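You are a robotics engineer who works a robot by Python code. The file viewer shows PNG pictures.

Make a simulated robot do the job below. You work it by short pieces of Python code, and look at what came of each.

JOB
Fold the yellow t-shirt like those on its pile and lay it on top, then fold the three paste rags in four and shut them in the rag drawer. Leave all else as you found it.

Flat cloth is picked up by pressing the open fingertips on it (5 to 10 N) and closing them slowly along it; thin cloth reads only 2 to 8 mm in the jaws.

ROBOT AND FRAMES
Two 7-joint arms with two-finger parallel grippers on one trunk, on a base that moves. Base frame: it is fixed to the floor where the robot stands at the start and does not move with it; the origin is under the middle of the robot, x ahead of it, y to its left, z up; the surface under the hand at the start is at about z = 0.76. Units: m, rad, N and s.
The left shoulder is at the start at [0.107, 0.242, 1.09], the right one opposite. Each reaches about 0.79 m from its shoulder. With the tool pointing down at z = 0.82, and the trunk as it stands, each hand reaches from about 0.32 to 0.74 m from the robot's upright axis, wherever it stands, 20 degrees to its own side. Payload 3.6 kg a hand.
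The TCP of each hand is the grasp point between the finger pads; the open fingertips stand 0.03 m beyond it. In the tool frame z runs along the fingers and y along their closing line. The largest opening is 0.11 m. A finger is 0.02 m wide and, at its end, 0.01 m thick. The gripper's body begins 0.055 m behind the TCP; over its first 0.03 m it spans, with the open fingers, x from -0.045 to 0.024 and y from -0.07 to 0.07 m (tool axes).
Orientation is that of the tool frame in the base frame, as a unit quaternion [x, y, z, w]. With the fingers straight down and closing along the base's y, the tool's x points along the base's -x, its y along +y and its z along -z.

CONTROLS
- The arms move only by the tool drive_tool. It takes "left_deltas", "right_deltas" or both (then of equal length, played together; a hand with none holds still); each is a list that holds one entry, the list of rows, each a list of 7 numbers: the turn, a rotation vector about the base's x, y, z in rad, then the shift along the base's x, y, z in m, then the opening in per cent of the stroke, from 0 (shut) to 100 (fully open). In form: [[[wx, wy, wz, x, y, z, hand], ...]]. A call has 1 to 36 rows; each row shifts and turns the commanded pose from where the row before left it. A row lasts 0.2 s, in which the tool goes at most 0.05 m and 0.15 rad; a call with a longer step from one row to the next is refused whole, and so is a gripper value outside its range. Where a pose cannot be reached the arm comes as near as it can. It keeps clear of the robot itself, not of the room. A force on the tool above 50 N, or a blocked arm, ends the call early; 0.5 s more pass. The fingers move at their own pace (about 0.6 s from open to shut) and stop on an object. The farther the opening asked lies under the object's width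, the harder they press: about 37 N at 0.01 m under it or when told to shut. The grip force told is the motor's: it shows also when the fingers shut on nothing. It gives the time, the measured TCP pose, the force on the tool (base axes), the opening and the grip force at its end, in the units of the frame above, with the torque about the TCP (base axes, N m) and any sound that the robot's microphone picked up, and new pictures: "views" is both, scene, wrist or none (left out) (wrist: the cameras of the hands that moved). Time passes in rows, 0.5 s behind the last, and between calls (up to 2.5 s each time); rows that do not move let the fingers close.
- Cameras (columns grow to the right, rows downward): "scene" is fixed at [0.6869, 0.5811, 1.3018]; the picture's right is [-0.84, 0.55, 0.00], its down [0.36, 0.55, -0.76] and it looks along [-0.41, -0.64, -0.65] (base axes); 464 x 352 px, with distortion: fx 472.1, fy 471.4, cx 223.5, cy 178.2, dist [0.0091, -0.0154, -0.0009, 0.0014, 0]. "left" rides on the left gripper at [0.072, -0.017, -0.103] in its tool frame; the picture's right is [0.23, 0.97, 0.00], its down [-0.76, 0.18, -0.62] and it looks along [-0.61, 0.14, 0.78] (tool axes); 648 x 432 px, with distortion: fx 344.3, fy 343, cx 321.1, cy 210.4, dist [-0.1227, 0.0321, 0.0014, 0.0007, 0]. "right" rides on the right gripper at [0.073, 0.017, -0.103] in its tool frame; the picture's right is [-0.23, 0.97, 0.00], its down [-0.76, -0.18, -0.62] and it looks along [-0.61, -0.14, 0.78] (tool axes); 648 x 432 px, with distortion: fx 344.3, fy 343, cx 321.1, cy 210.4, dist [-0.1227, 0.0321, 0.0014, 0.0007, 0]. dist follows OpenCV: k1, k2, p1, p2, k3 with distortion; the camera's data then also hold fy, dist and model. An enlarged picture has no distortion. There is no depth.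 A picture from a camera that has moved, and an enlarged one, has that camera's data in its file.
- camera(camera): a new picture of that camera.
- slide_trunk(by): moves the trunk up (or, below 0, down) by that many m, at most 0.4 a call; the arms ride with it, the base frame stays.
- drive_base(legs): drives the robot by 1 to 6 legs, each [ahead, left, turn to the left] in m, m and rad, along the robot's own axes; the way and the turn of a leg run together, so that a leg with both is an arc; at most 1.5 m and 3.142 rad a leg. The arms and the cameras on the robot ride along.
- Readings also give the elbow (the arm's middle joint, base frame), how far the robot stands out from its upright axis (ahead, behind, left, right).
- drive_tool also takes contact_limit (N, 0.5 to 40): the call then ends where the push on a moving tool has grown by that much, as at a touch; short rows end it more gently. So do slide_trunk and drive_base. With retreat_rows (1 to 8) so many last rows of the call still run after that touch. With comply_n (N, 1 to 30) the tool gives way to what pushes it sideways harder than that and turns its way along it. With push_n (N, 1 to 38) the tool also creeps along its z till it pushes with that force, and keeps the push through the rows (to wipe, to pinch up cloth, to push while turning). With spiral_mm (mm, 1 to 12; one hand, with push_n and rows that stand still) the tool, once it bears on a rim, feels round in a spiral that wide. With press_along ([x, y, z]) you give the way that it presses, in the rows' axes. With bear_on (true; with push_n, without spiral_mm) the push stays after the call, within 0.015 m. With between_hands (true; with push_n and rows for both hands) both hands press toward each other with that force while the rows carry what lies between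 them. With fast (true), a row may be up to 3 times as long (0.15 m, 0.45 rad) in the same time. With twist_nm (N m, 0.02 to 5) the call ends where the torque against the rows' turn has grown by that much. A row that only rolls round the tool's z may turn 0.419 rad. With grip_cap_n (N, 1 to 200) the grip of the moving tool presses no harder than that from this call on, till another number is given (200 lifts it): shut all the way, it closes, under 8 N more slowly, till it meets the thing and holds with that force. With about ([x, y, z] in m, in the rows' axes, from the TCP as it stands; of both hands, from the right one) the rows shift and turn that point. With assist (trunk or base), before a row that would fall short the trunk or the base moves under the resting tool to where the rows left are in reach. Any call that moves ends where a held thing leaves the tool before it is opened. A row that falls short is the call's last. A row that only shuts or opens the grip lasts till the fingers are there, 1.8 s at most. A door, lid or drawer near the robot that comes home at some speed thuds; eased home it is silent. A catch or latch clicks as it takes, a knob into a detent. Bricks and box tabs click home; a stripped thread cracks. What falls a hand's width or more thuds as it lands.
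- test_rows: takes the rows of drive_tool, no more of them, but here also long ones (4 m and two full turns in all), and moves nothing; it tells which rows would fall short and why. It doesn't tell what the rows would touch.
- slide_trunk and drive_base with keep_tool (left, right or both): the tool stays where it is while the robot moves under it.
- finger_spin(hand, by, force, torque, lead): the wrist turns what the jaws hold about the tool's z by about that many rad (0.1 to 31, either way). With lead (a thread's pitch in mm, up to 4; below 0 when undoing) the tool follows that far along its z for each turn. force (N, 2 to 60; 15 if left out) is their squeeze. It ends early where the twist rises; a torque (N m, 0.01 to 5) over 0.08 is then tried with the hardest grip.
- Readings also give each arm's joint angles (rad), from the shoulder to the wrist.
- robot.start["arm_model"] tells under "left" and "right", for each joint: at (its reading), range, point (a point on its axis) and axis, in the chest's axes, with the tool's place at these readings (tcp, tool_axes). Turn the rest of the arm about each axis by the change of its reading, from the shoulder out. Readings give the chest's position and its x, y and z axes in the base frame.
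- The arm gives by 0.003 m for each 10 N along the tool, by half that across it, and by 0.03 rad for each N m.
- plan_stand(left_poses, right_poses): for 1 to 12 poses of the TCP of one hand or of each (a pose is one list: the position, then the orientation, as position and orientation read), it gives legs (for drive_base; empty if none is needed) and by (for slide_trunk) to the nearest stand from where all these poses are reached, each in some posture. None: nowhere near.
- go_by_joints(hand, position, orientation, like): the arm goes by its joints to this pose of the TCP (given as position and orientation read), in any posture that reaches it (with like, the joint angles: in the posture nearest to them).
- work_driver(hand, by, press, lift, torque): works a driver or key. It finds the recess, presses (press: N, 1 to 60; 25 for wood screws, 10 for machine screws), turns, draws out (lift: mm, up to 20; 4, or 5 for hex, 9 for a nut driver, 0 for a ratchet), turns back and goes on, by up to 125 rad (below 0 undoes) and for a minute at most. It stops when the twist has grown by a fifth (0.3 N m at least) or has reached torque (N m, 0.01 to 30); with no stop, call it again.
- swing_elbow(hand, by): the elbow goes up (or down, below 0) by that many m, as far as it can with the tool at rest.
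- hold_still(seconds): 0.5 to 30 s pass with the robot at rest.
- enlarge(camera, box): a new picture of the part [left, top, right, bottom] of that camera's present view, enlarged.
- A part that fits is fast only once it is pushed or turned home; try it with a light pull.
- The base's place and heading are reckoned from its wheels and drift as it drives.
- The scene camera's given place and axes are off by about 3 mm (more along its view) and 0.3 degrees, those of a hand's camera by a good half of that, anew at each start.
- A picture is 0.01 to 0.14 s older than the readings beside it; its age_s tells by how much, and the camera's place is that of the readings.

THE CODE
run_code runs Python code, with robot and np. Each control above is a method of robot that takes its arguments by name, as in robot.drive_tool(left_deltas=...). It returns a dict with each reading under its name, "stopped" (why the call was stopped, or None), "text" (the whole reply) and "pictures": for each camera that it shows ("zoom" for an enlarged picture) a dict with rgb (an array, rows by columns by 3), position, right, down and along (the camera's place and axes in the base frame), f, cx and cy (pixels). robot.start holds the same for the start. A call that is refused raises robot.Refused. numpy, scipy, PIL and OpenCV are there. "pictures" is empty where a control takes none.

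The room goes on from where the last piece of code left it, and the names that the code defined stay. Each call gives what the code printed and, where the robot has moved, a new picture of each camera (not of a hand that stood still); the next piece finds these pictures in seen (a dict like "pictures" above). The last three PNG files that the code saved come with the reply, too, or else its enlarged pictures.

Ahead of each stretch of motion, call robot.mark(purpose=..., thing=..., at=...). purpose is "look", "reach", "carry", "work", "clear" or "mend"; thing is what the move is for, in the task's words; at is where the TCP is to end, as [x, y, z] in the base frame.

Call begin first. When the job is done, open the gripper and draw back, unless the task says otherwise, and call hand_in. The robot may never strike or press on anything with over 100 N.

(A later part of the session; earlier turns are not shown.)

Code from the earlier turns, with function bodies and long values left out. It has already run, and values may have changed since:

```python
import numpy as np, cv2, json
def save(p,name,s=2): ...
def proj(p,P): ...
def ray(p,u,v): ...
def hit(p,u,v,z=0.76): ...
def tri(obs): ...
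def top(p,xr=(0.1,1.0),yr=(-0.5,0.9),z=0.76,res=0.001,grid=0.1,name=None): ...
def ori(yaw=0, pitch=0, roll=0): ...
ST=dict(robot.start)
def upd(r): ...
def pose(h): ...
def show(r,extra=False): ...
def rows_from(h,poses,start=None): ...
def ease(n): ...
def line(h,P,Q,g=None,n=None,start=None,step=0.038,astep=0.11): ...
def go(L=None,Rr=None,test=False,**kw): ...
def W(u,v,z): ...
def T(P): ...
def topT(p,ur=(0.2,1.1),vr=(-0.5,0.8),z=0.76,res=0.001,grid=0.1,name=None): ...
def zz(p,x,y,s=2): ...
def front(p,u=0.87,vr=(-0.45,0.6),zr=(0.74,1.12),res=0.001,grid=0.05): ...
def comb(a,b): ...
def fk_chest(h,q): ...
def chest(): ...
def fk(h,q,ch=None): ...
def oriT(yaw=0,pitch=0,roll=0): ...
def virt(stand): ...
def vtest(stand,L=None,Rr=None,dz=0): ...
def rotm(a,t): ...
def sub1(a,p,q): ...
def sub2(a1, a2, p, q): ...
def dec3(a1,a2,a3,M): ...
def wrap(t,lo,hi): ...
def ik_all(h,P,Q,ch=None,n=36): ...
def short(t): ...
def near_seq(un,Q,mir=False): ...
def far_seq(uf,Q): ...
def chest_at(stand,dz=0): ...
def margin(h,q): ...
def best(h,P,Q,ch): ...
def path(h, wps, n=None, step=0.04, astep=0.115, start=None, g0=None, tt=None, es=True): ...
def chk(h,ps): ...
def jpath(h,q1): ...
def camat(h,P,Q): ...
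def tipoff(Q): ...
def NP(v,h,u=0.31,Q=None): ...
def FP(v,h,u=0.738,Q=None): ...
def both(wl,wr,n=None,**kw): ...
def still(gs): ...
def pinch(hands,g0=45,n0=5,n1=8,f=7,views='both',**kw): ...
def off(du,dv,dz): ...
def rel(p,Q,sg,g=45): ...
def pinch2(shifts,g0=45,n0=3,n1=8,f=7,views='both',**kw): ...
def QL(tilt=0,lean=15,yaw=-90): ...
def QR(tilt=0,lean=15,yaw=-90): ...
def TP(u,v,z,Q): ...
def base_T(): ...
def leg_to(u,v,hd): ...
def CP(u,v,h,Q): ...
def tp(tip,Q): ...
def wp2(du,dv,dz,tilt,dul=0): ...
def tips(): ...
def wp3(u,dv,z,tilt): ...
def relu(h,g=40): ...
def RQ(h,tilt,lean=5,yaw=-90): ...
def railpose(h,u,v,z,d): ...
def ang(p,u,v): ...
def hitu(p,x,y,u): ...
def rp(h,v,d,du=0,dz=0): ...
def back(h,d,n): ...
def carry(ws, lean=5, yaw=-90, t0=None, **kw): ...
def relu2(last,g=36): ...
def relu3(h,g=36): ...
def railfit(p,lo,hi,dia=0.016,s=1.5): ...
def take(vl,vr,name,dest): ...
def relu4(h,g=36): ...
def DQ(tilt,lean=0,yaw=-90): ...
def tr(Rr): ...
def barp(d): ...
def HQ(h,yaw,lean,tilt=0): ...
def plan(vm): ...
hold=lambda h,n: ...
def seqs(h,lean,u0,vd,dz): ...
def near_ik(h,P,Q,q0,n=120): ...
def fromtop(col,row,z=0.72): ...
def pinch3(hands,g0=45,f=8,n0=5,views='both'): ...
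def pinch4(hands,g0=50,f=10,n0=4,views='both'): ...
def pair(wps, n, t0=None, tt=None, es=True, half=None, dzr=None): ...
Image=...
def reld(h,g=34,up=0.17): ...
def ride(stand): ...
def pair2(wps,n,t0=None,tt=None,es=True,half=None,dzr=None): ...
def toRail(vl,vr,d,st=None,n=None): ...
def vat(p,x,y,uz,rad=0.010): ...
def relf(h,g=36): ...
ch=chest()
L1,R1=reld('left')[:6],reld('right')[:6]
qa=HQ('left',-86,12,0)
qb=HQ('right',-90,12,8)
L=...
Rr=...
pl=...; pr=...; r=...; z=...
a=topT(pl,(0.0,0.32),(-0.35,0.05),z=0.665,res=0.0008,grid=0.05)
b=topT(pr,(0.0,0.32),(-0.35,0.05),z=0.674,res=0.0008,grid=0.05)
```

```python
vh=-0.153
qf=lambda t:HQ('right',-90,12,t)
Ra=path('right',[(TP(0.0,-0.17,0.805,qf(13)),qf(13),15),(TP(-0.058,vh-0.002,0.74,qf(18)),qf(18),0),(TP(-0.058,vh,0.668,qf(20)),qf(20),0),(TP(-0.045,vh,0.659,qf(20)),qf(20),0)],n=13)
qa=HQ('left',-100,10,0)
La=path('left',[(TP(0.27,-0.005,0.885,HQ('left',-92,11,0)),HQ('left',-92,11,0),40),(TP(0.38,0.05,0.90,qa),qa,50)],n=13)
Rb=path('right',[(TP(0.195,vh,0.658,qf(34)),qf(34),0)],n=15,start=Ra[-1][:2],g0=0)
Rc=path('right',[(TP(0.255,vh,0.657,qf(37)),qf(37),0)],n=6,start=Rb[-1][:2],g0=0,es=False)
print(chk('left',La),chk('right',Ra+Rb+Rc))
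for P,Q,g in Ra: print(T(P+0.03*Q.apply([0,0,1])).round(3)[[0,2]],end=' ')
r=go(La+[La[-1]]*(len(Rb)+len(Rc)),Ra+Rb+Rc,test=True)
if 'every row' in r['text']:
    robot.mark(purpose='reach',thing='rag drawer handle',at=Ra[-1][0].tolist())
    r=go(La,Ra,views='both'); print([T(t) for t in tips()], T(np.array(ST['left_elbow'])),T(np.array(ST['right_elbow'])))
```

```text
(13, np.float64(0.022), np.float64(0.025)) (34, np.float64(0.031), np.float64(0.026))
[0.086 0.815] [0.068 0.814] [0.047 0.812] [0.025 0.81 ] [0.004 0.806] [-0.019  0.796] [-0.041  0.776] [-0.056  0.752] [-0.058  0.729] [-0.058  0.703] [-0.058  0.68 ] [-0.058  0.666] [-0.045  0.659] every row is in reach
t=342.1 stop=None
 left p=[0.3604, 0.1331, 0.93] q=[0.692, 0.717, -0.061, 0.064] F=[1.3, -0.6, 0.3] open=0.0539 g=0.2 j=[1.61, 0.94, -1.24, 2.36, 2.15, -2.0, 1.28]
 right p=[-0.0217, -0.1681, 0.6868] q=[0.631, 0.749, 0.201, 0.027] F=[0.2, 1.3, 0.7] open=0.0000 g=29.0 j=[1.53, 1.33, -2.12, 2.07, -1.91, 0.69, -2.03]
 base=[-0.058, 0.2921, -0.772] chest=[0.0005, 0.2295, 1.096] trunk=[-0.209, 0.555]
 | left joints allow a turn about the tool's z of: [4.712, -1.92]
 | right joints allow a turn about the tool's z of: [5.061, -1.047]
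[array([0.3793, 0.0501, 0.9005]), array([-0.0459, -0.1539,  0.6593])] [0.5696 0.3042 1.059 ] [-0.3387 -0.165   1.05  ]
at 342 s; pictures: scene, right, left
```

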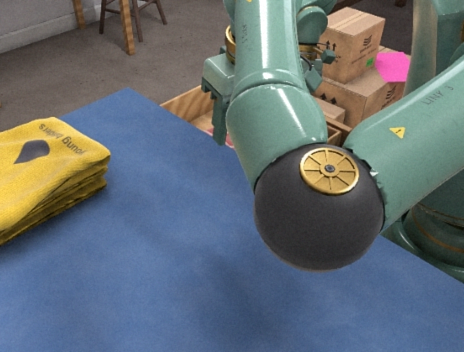

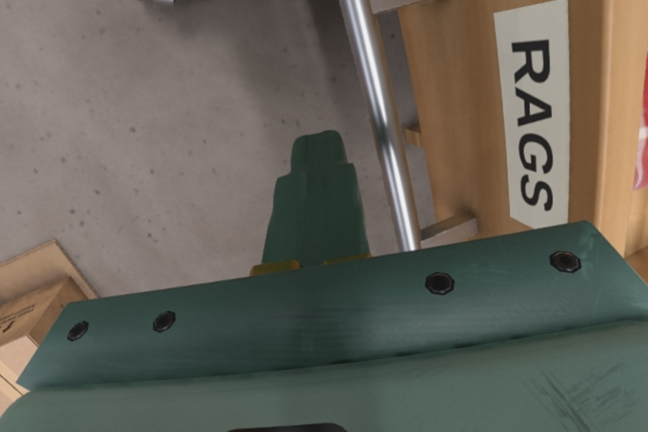

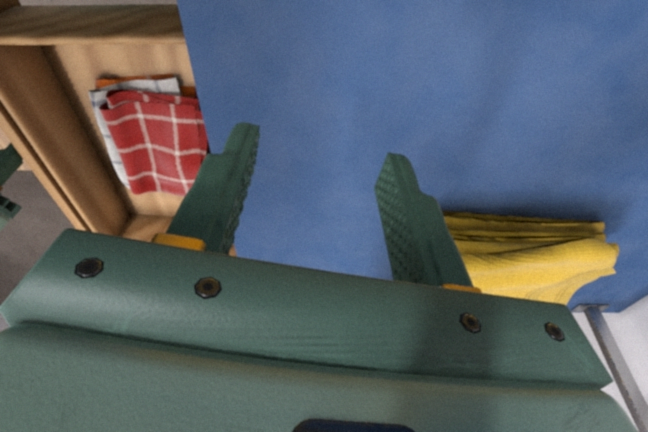

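```python
p2=r['pictures']['right']
def l2(p,x,y): d=T(ray(p,x,y))[[0,2]]; return T(p['position'])[[0,2]],d/np.linalg.norm(d)
def isect(ls):
    A=np.zeros((2,2));b=np.zeros(2)
    for o,d in ls: M=np.eye(2)-np.outer(d,d);A+=M;b+=M@o
    return np.linalg.solve(A,b)
B=isect([l2(*zz(pr,236,146,1.6)),l2(p2,389,140)]); print('bar',B)
if 0.664<B[1]<0.69:
    robot.mark(purpose='work',thing='rag drawer, push it shut',at=TP(0.232,vh,0.657,qf(36)).tolist())
    r=go(None,Rb,views='wrist'); print([T(t) for t in tips()])
    pl2=robot.camera(camera='left')['pictures']['left']; save(pl2,'left_now.png',1.5)
```

```text
bar [-0.01875851  0.6715004 ]
t=345.5 stop=None
 left p=[0.3612, 0.1328, 0.9292] q=[0.691, 0.717, -0.06, 0.063] F=[1.1, -0.4, 0.1] open=0.0539 g=0.0 j=[1.61, 0.94, -1.24, 2.35, 2.15, -2.0, 1.28]
 right p=[0.2072, -0.1172, 0.6815] q=[0.624, 0.72, 0.285, 0.105] F=[-0.9, -1.3, -4.1] open=0.0000 g=28.6 j=[1.4, 0.74, -1.87, 1.78, -2.08, 0.55, -1.5]
 base=[-0.058, 0.2921, -0.772] chest=[0.0014, 0.2289, 1.0955] trunk=[-0.209, 0.555]
 | right joints allow a turn about the tool's z of: [5.585, -2.793]
[array([0.3801, 0.0497, 0.8997]), array([ 0.1949, -0.1527,  0.657 ])]
at 346 s; pictures: scene, right, left_now.png
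```

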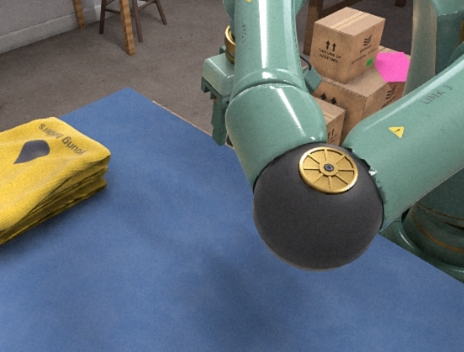

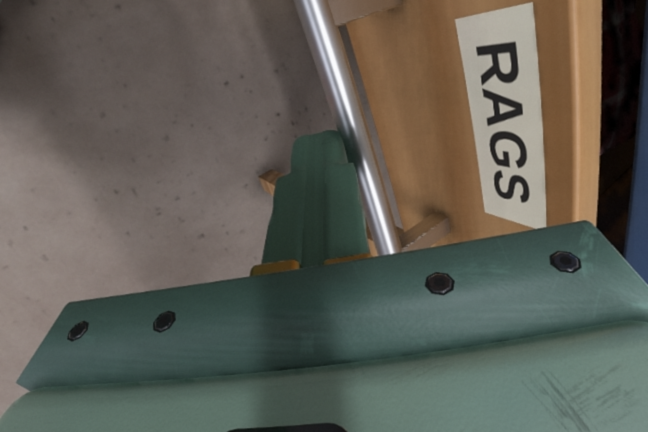

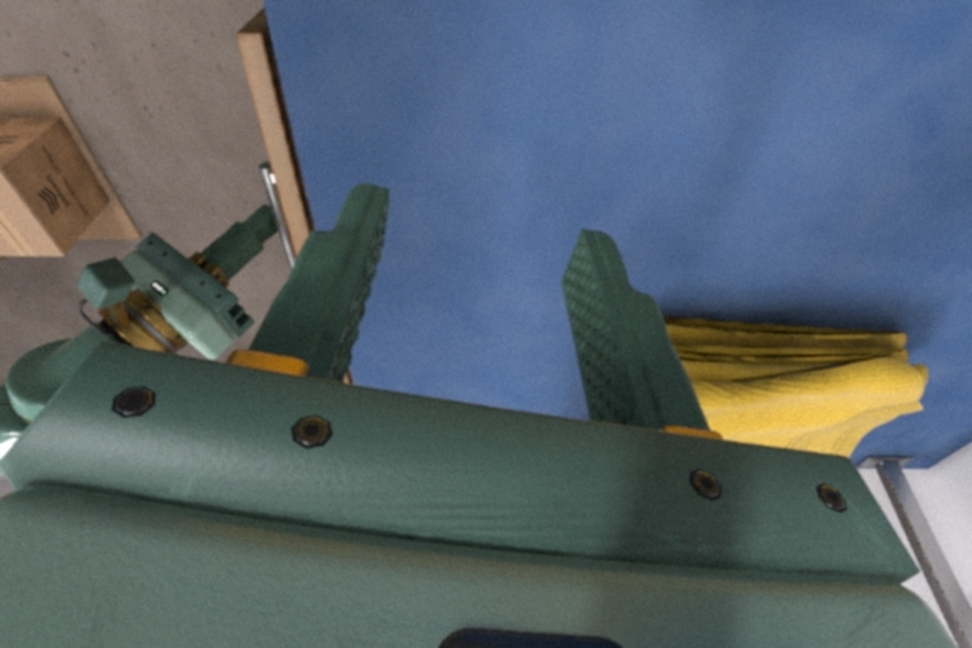

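```python
Rc=path('right',[(TP(0.252,vh,0.657,qf(35)),qf(35),0)],n=12,g0=0,es=False)
r=go(None,Rc,views='wrist',contact_limit=9); print(r['text'][:900]); print([T(t) for t in tips()])
pl2=robot.camera(camera='left')['pictures']['left']; save(pl2,'left_now.png',1.5)
```

```text
t=348.6 stop=stopped in row 12 (right hand): the force on the tool changed by as much as was asked; the commanded pose now lies on the row's line, as far along as the tool got
 left p=[0.3608, 0.133, 0.9294] q=[0.691, 0.717, -0.059, 0.064] F=[1.1, -0.6, 0.1] open=0.0539 g=0.2 j=[1.61, 0.94, -1.24, 2.36, 2.16, -2.0, 1.28]
 right p=[0.2511, -0.108, 0.6813] q=[0.619, 0.719, 0.294, 0.11] F=[-3.8, -0.4, -0.5] open=0.0000 g=28.6 j=[1.41, 0.62, -1.87, 1.66, -2.03, 0.53, -1.51]
 base=[-0.058, 0.2921, -0.772] chest=[0.0012, 0.2287, 1.0948] trunk=[-0.208, 0.555]
 | right joints allow a turn about the tool's z of: [5.411, -2.967]
 | heard: thud
 | stopped in row 12 (right hand): the force on the tool changed by as much as was asked; the commanded pose now lies on the row's line, as far along as the tool got
time: 348.6
left_position: [0.3608, 0.133, 0.9294]
left_orientation: [0.691, 0.717, -0.059, 0.064]
left_contact_force: [1.1, -0.6, 0.1]
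left_moment: [0.07, 0.15, -0.02]
left_opening: 0.0539
left_gripper_force: 0.2
left_joint angles: [1.614, 0.941, -1.241, 2.356, 2.159, -1.998, 1.283]
left_elbow: [0.4941, 0.4161, 1.058]
right_position: [0.2511, -0.108, 0.6813]
right_orientation: [0.619, 0.719, 0.294, 0.11]
right_contact_force: [-3.8, -0.4, -0.5]
right_moment: [-0.12, 0.31, 0.09]
right_opening: 0.0
right_gripper_force: 28.6
right_joint angles: [1.412, 0.616, -1.869, 1.662, -2.026, 0.534, -1.506]
right_elbow: [-0.0881, -0.2419, 0.976]
right joints allow a turn about the tool's z of: [5.411, -2.967]
trunk travel left (down, up): [-0.208, 0.555]
robot x, y, heading: [-0.058, 0.2921, -0.772]
stands out: [0.54, 0.32, 0.54, 0.47]
chest position: [0.0012, 0.2287, 1.0948]
chest axes: [[0.6949, -0.
[array([0.3798, 0.0499, 0.8999]), array([ 0.2403, -0.1527,  0.6572])]
at 349 s; pictures: scene, right, left_now.png
```

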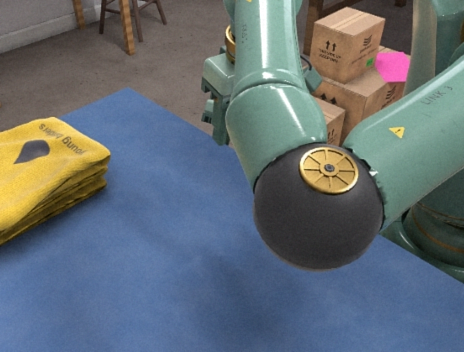

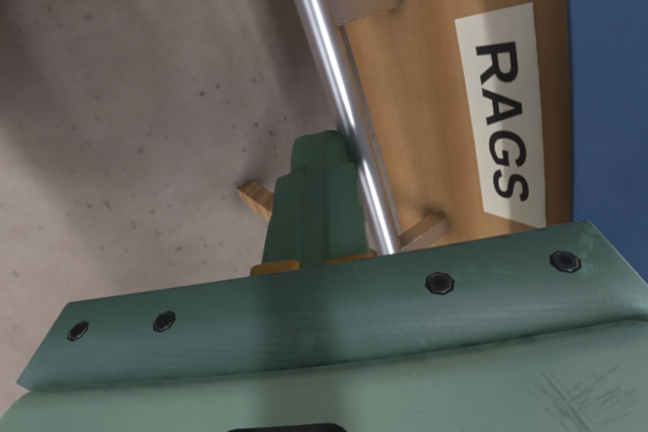

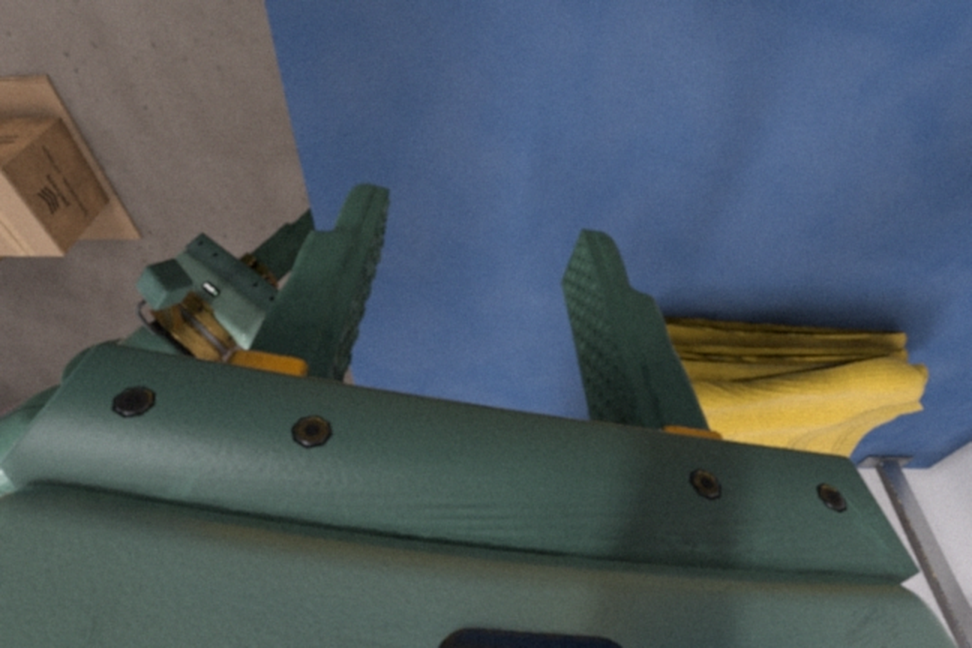

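```python
Rd=path('right',[(TP(0.19,vh,0.665,qf(35)),qf(35),10),(TP(0.15,vh-0.005,0.71,qf(34)),qf(34),45),(TP(0.13,vh-0.01,0.78,qf(32)),qf(32),70)],n=9)
print(chk('right',Rd)); r=go(None,Rd,test=True)
if 'every row' in r['text']:
    robot.mark(purpose='clear',thing='rag drawer',at=Rd[-1][0].tolist())
    r=go(None,Rd,views='both'); print([T(t) for t in tips()])
    pr=r['pictures']['right']; save(pr,'right_now.png',1.6)
    z=robot.enlarge(camera='scene',box=[0,90,180,260])['pictures']['zoom']; save(z,'z.png',1.8)
    save(robot.start['pictures']['scene'],'start.png',1.6)
```

```text
(9, np.float64(0.028), np.float64(0.011))
every row is in reach
t=350.8 stop=None
 left p=[0.361, 0.133, 0.9291] q=[0.691, 0.717, -0.06, 0.063] F=[1.3, -0.5, 0.1] open=0.0539 g=0.1 j=[1.61, 0.94, -1.24, 2.36, 2.16, -2.0, 1.28]
 right p=[0.1472, -0.1414, 0.806] q=[0.624, 0.722, 0.281, 0.098] F=[0.8, 0.2, 0.9] open=0.0770 g=0.0 j=[1.67, 1.07, -1.86, 2.14, -1.91, 0.78, -1.66]
 base=[-0.058, 0.2921, -0.772] chest=[0.0014, 0.2289, 1.0947] trunk=[-0.208, 0.555]
 | right joints allow a turn about the tool's z of: [4.887, -1.396]
[array([0.3799, 0.0499, 0.8996]), array([ 0.1308, -0.1637,  0.7813])]
at 351 s; pictures: scene, right, right_now.png, z.png, start.png
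```

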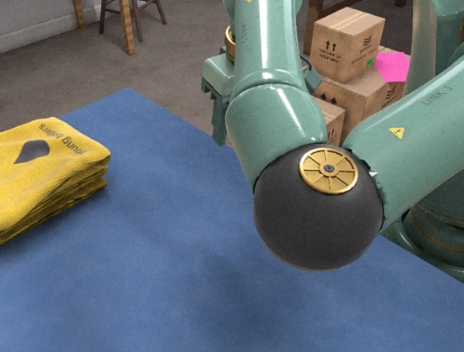

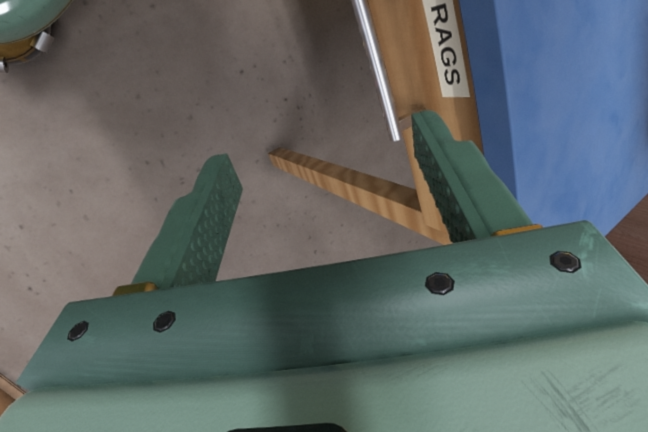

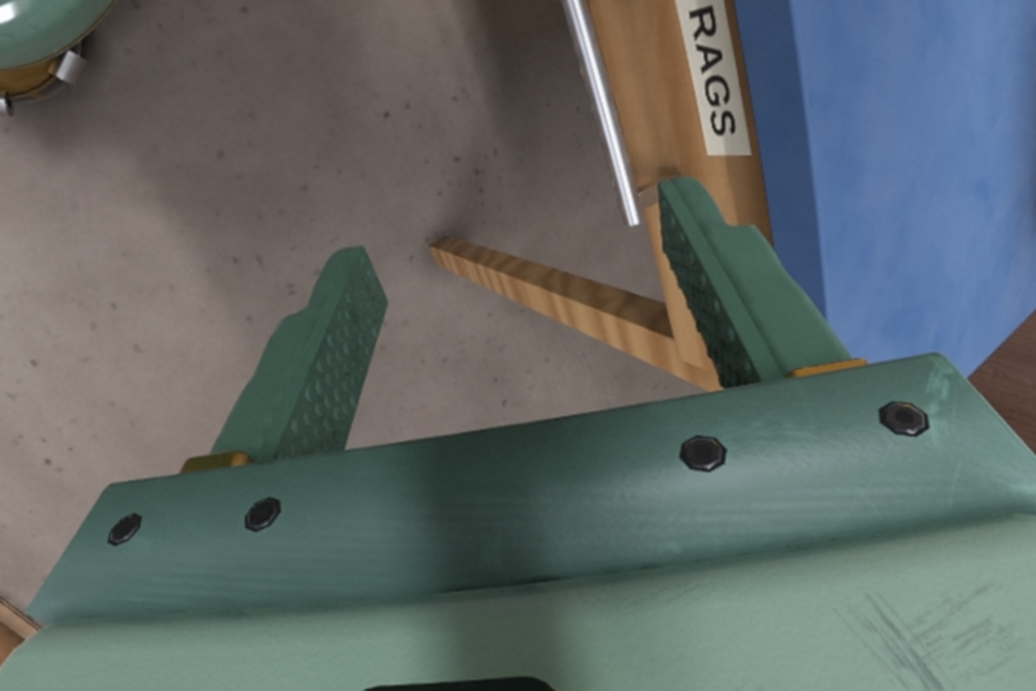

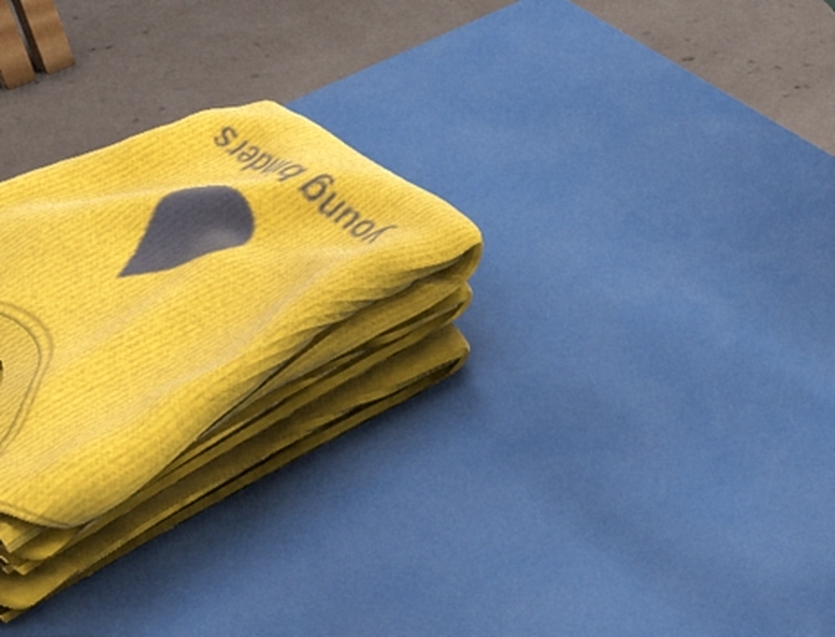

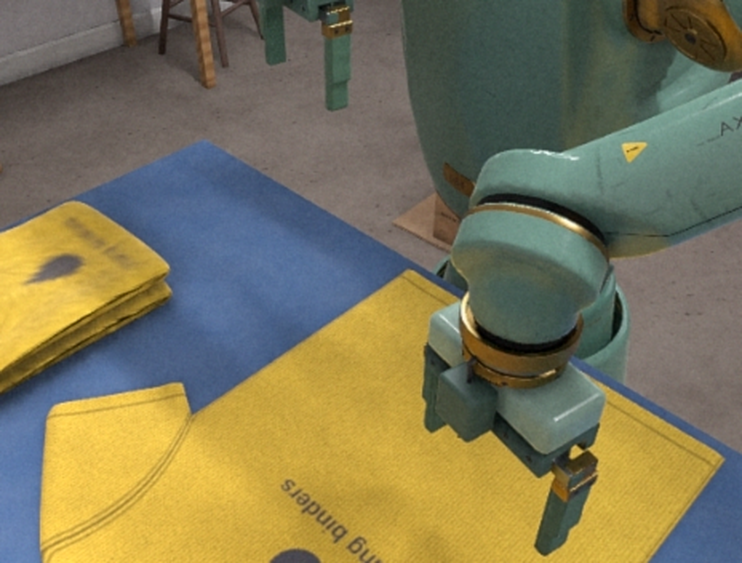

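```python
print('bar now',T(hit(*zz(pr,633,222,1.6),0.6715)).round(4),T(hit(*zz(pr,575,5,1.6),0.6715)).round(4),'open was',B.round(4),'+0.269 =',round(B[0]+0.269,4))
print(ST['left_opening'],ST['right_opening'],ST['left_contact_force'],ST['right_contact_force'])
```

```text
bar now [ 0.2509 -0.221   0.6715] [ 0.2529 -0.1059  0.6715] open was [-0.0188  0.6715] +0.269 = 0.2502
0.0539 0.077 [1.3, -0.5, 0.1] [0.8, 0.2, 0.9]
at 351 s; pictures: none, as the robot has not moved
```

Request:
hand_in()

```text
Handed in.
```

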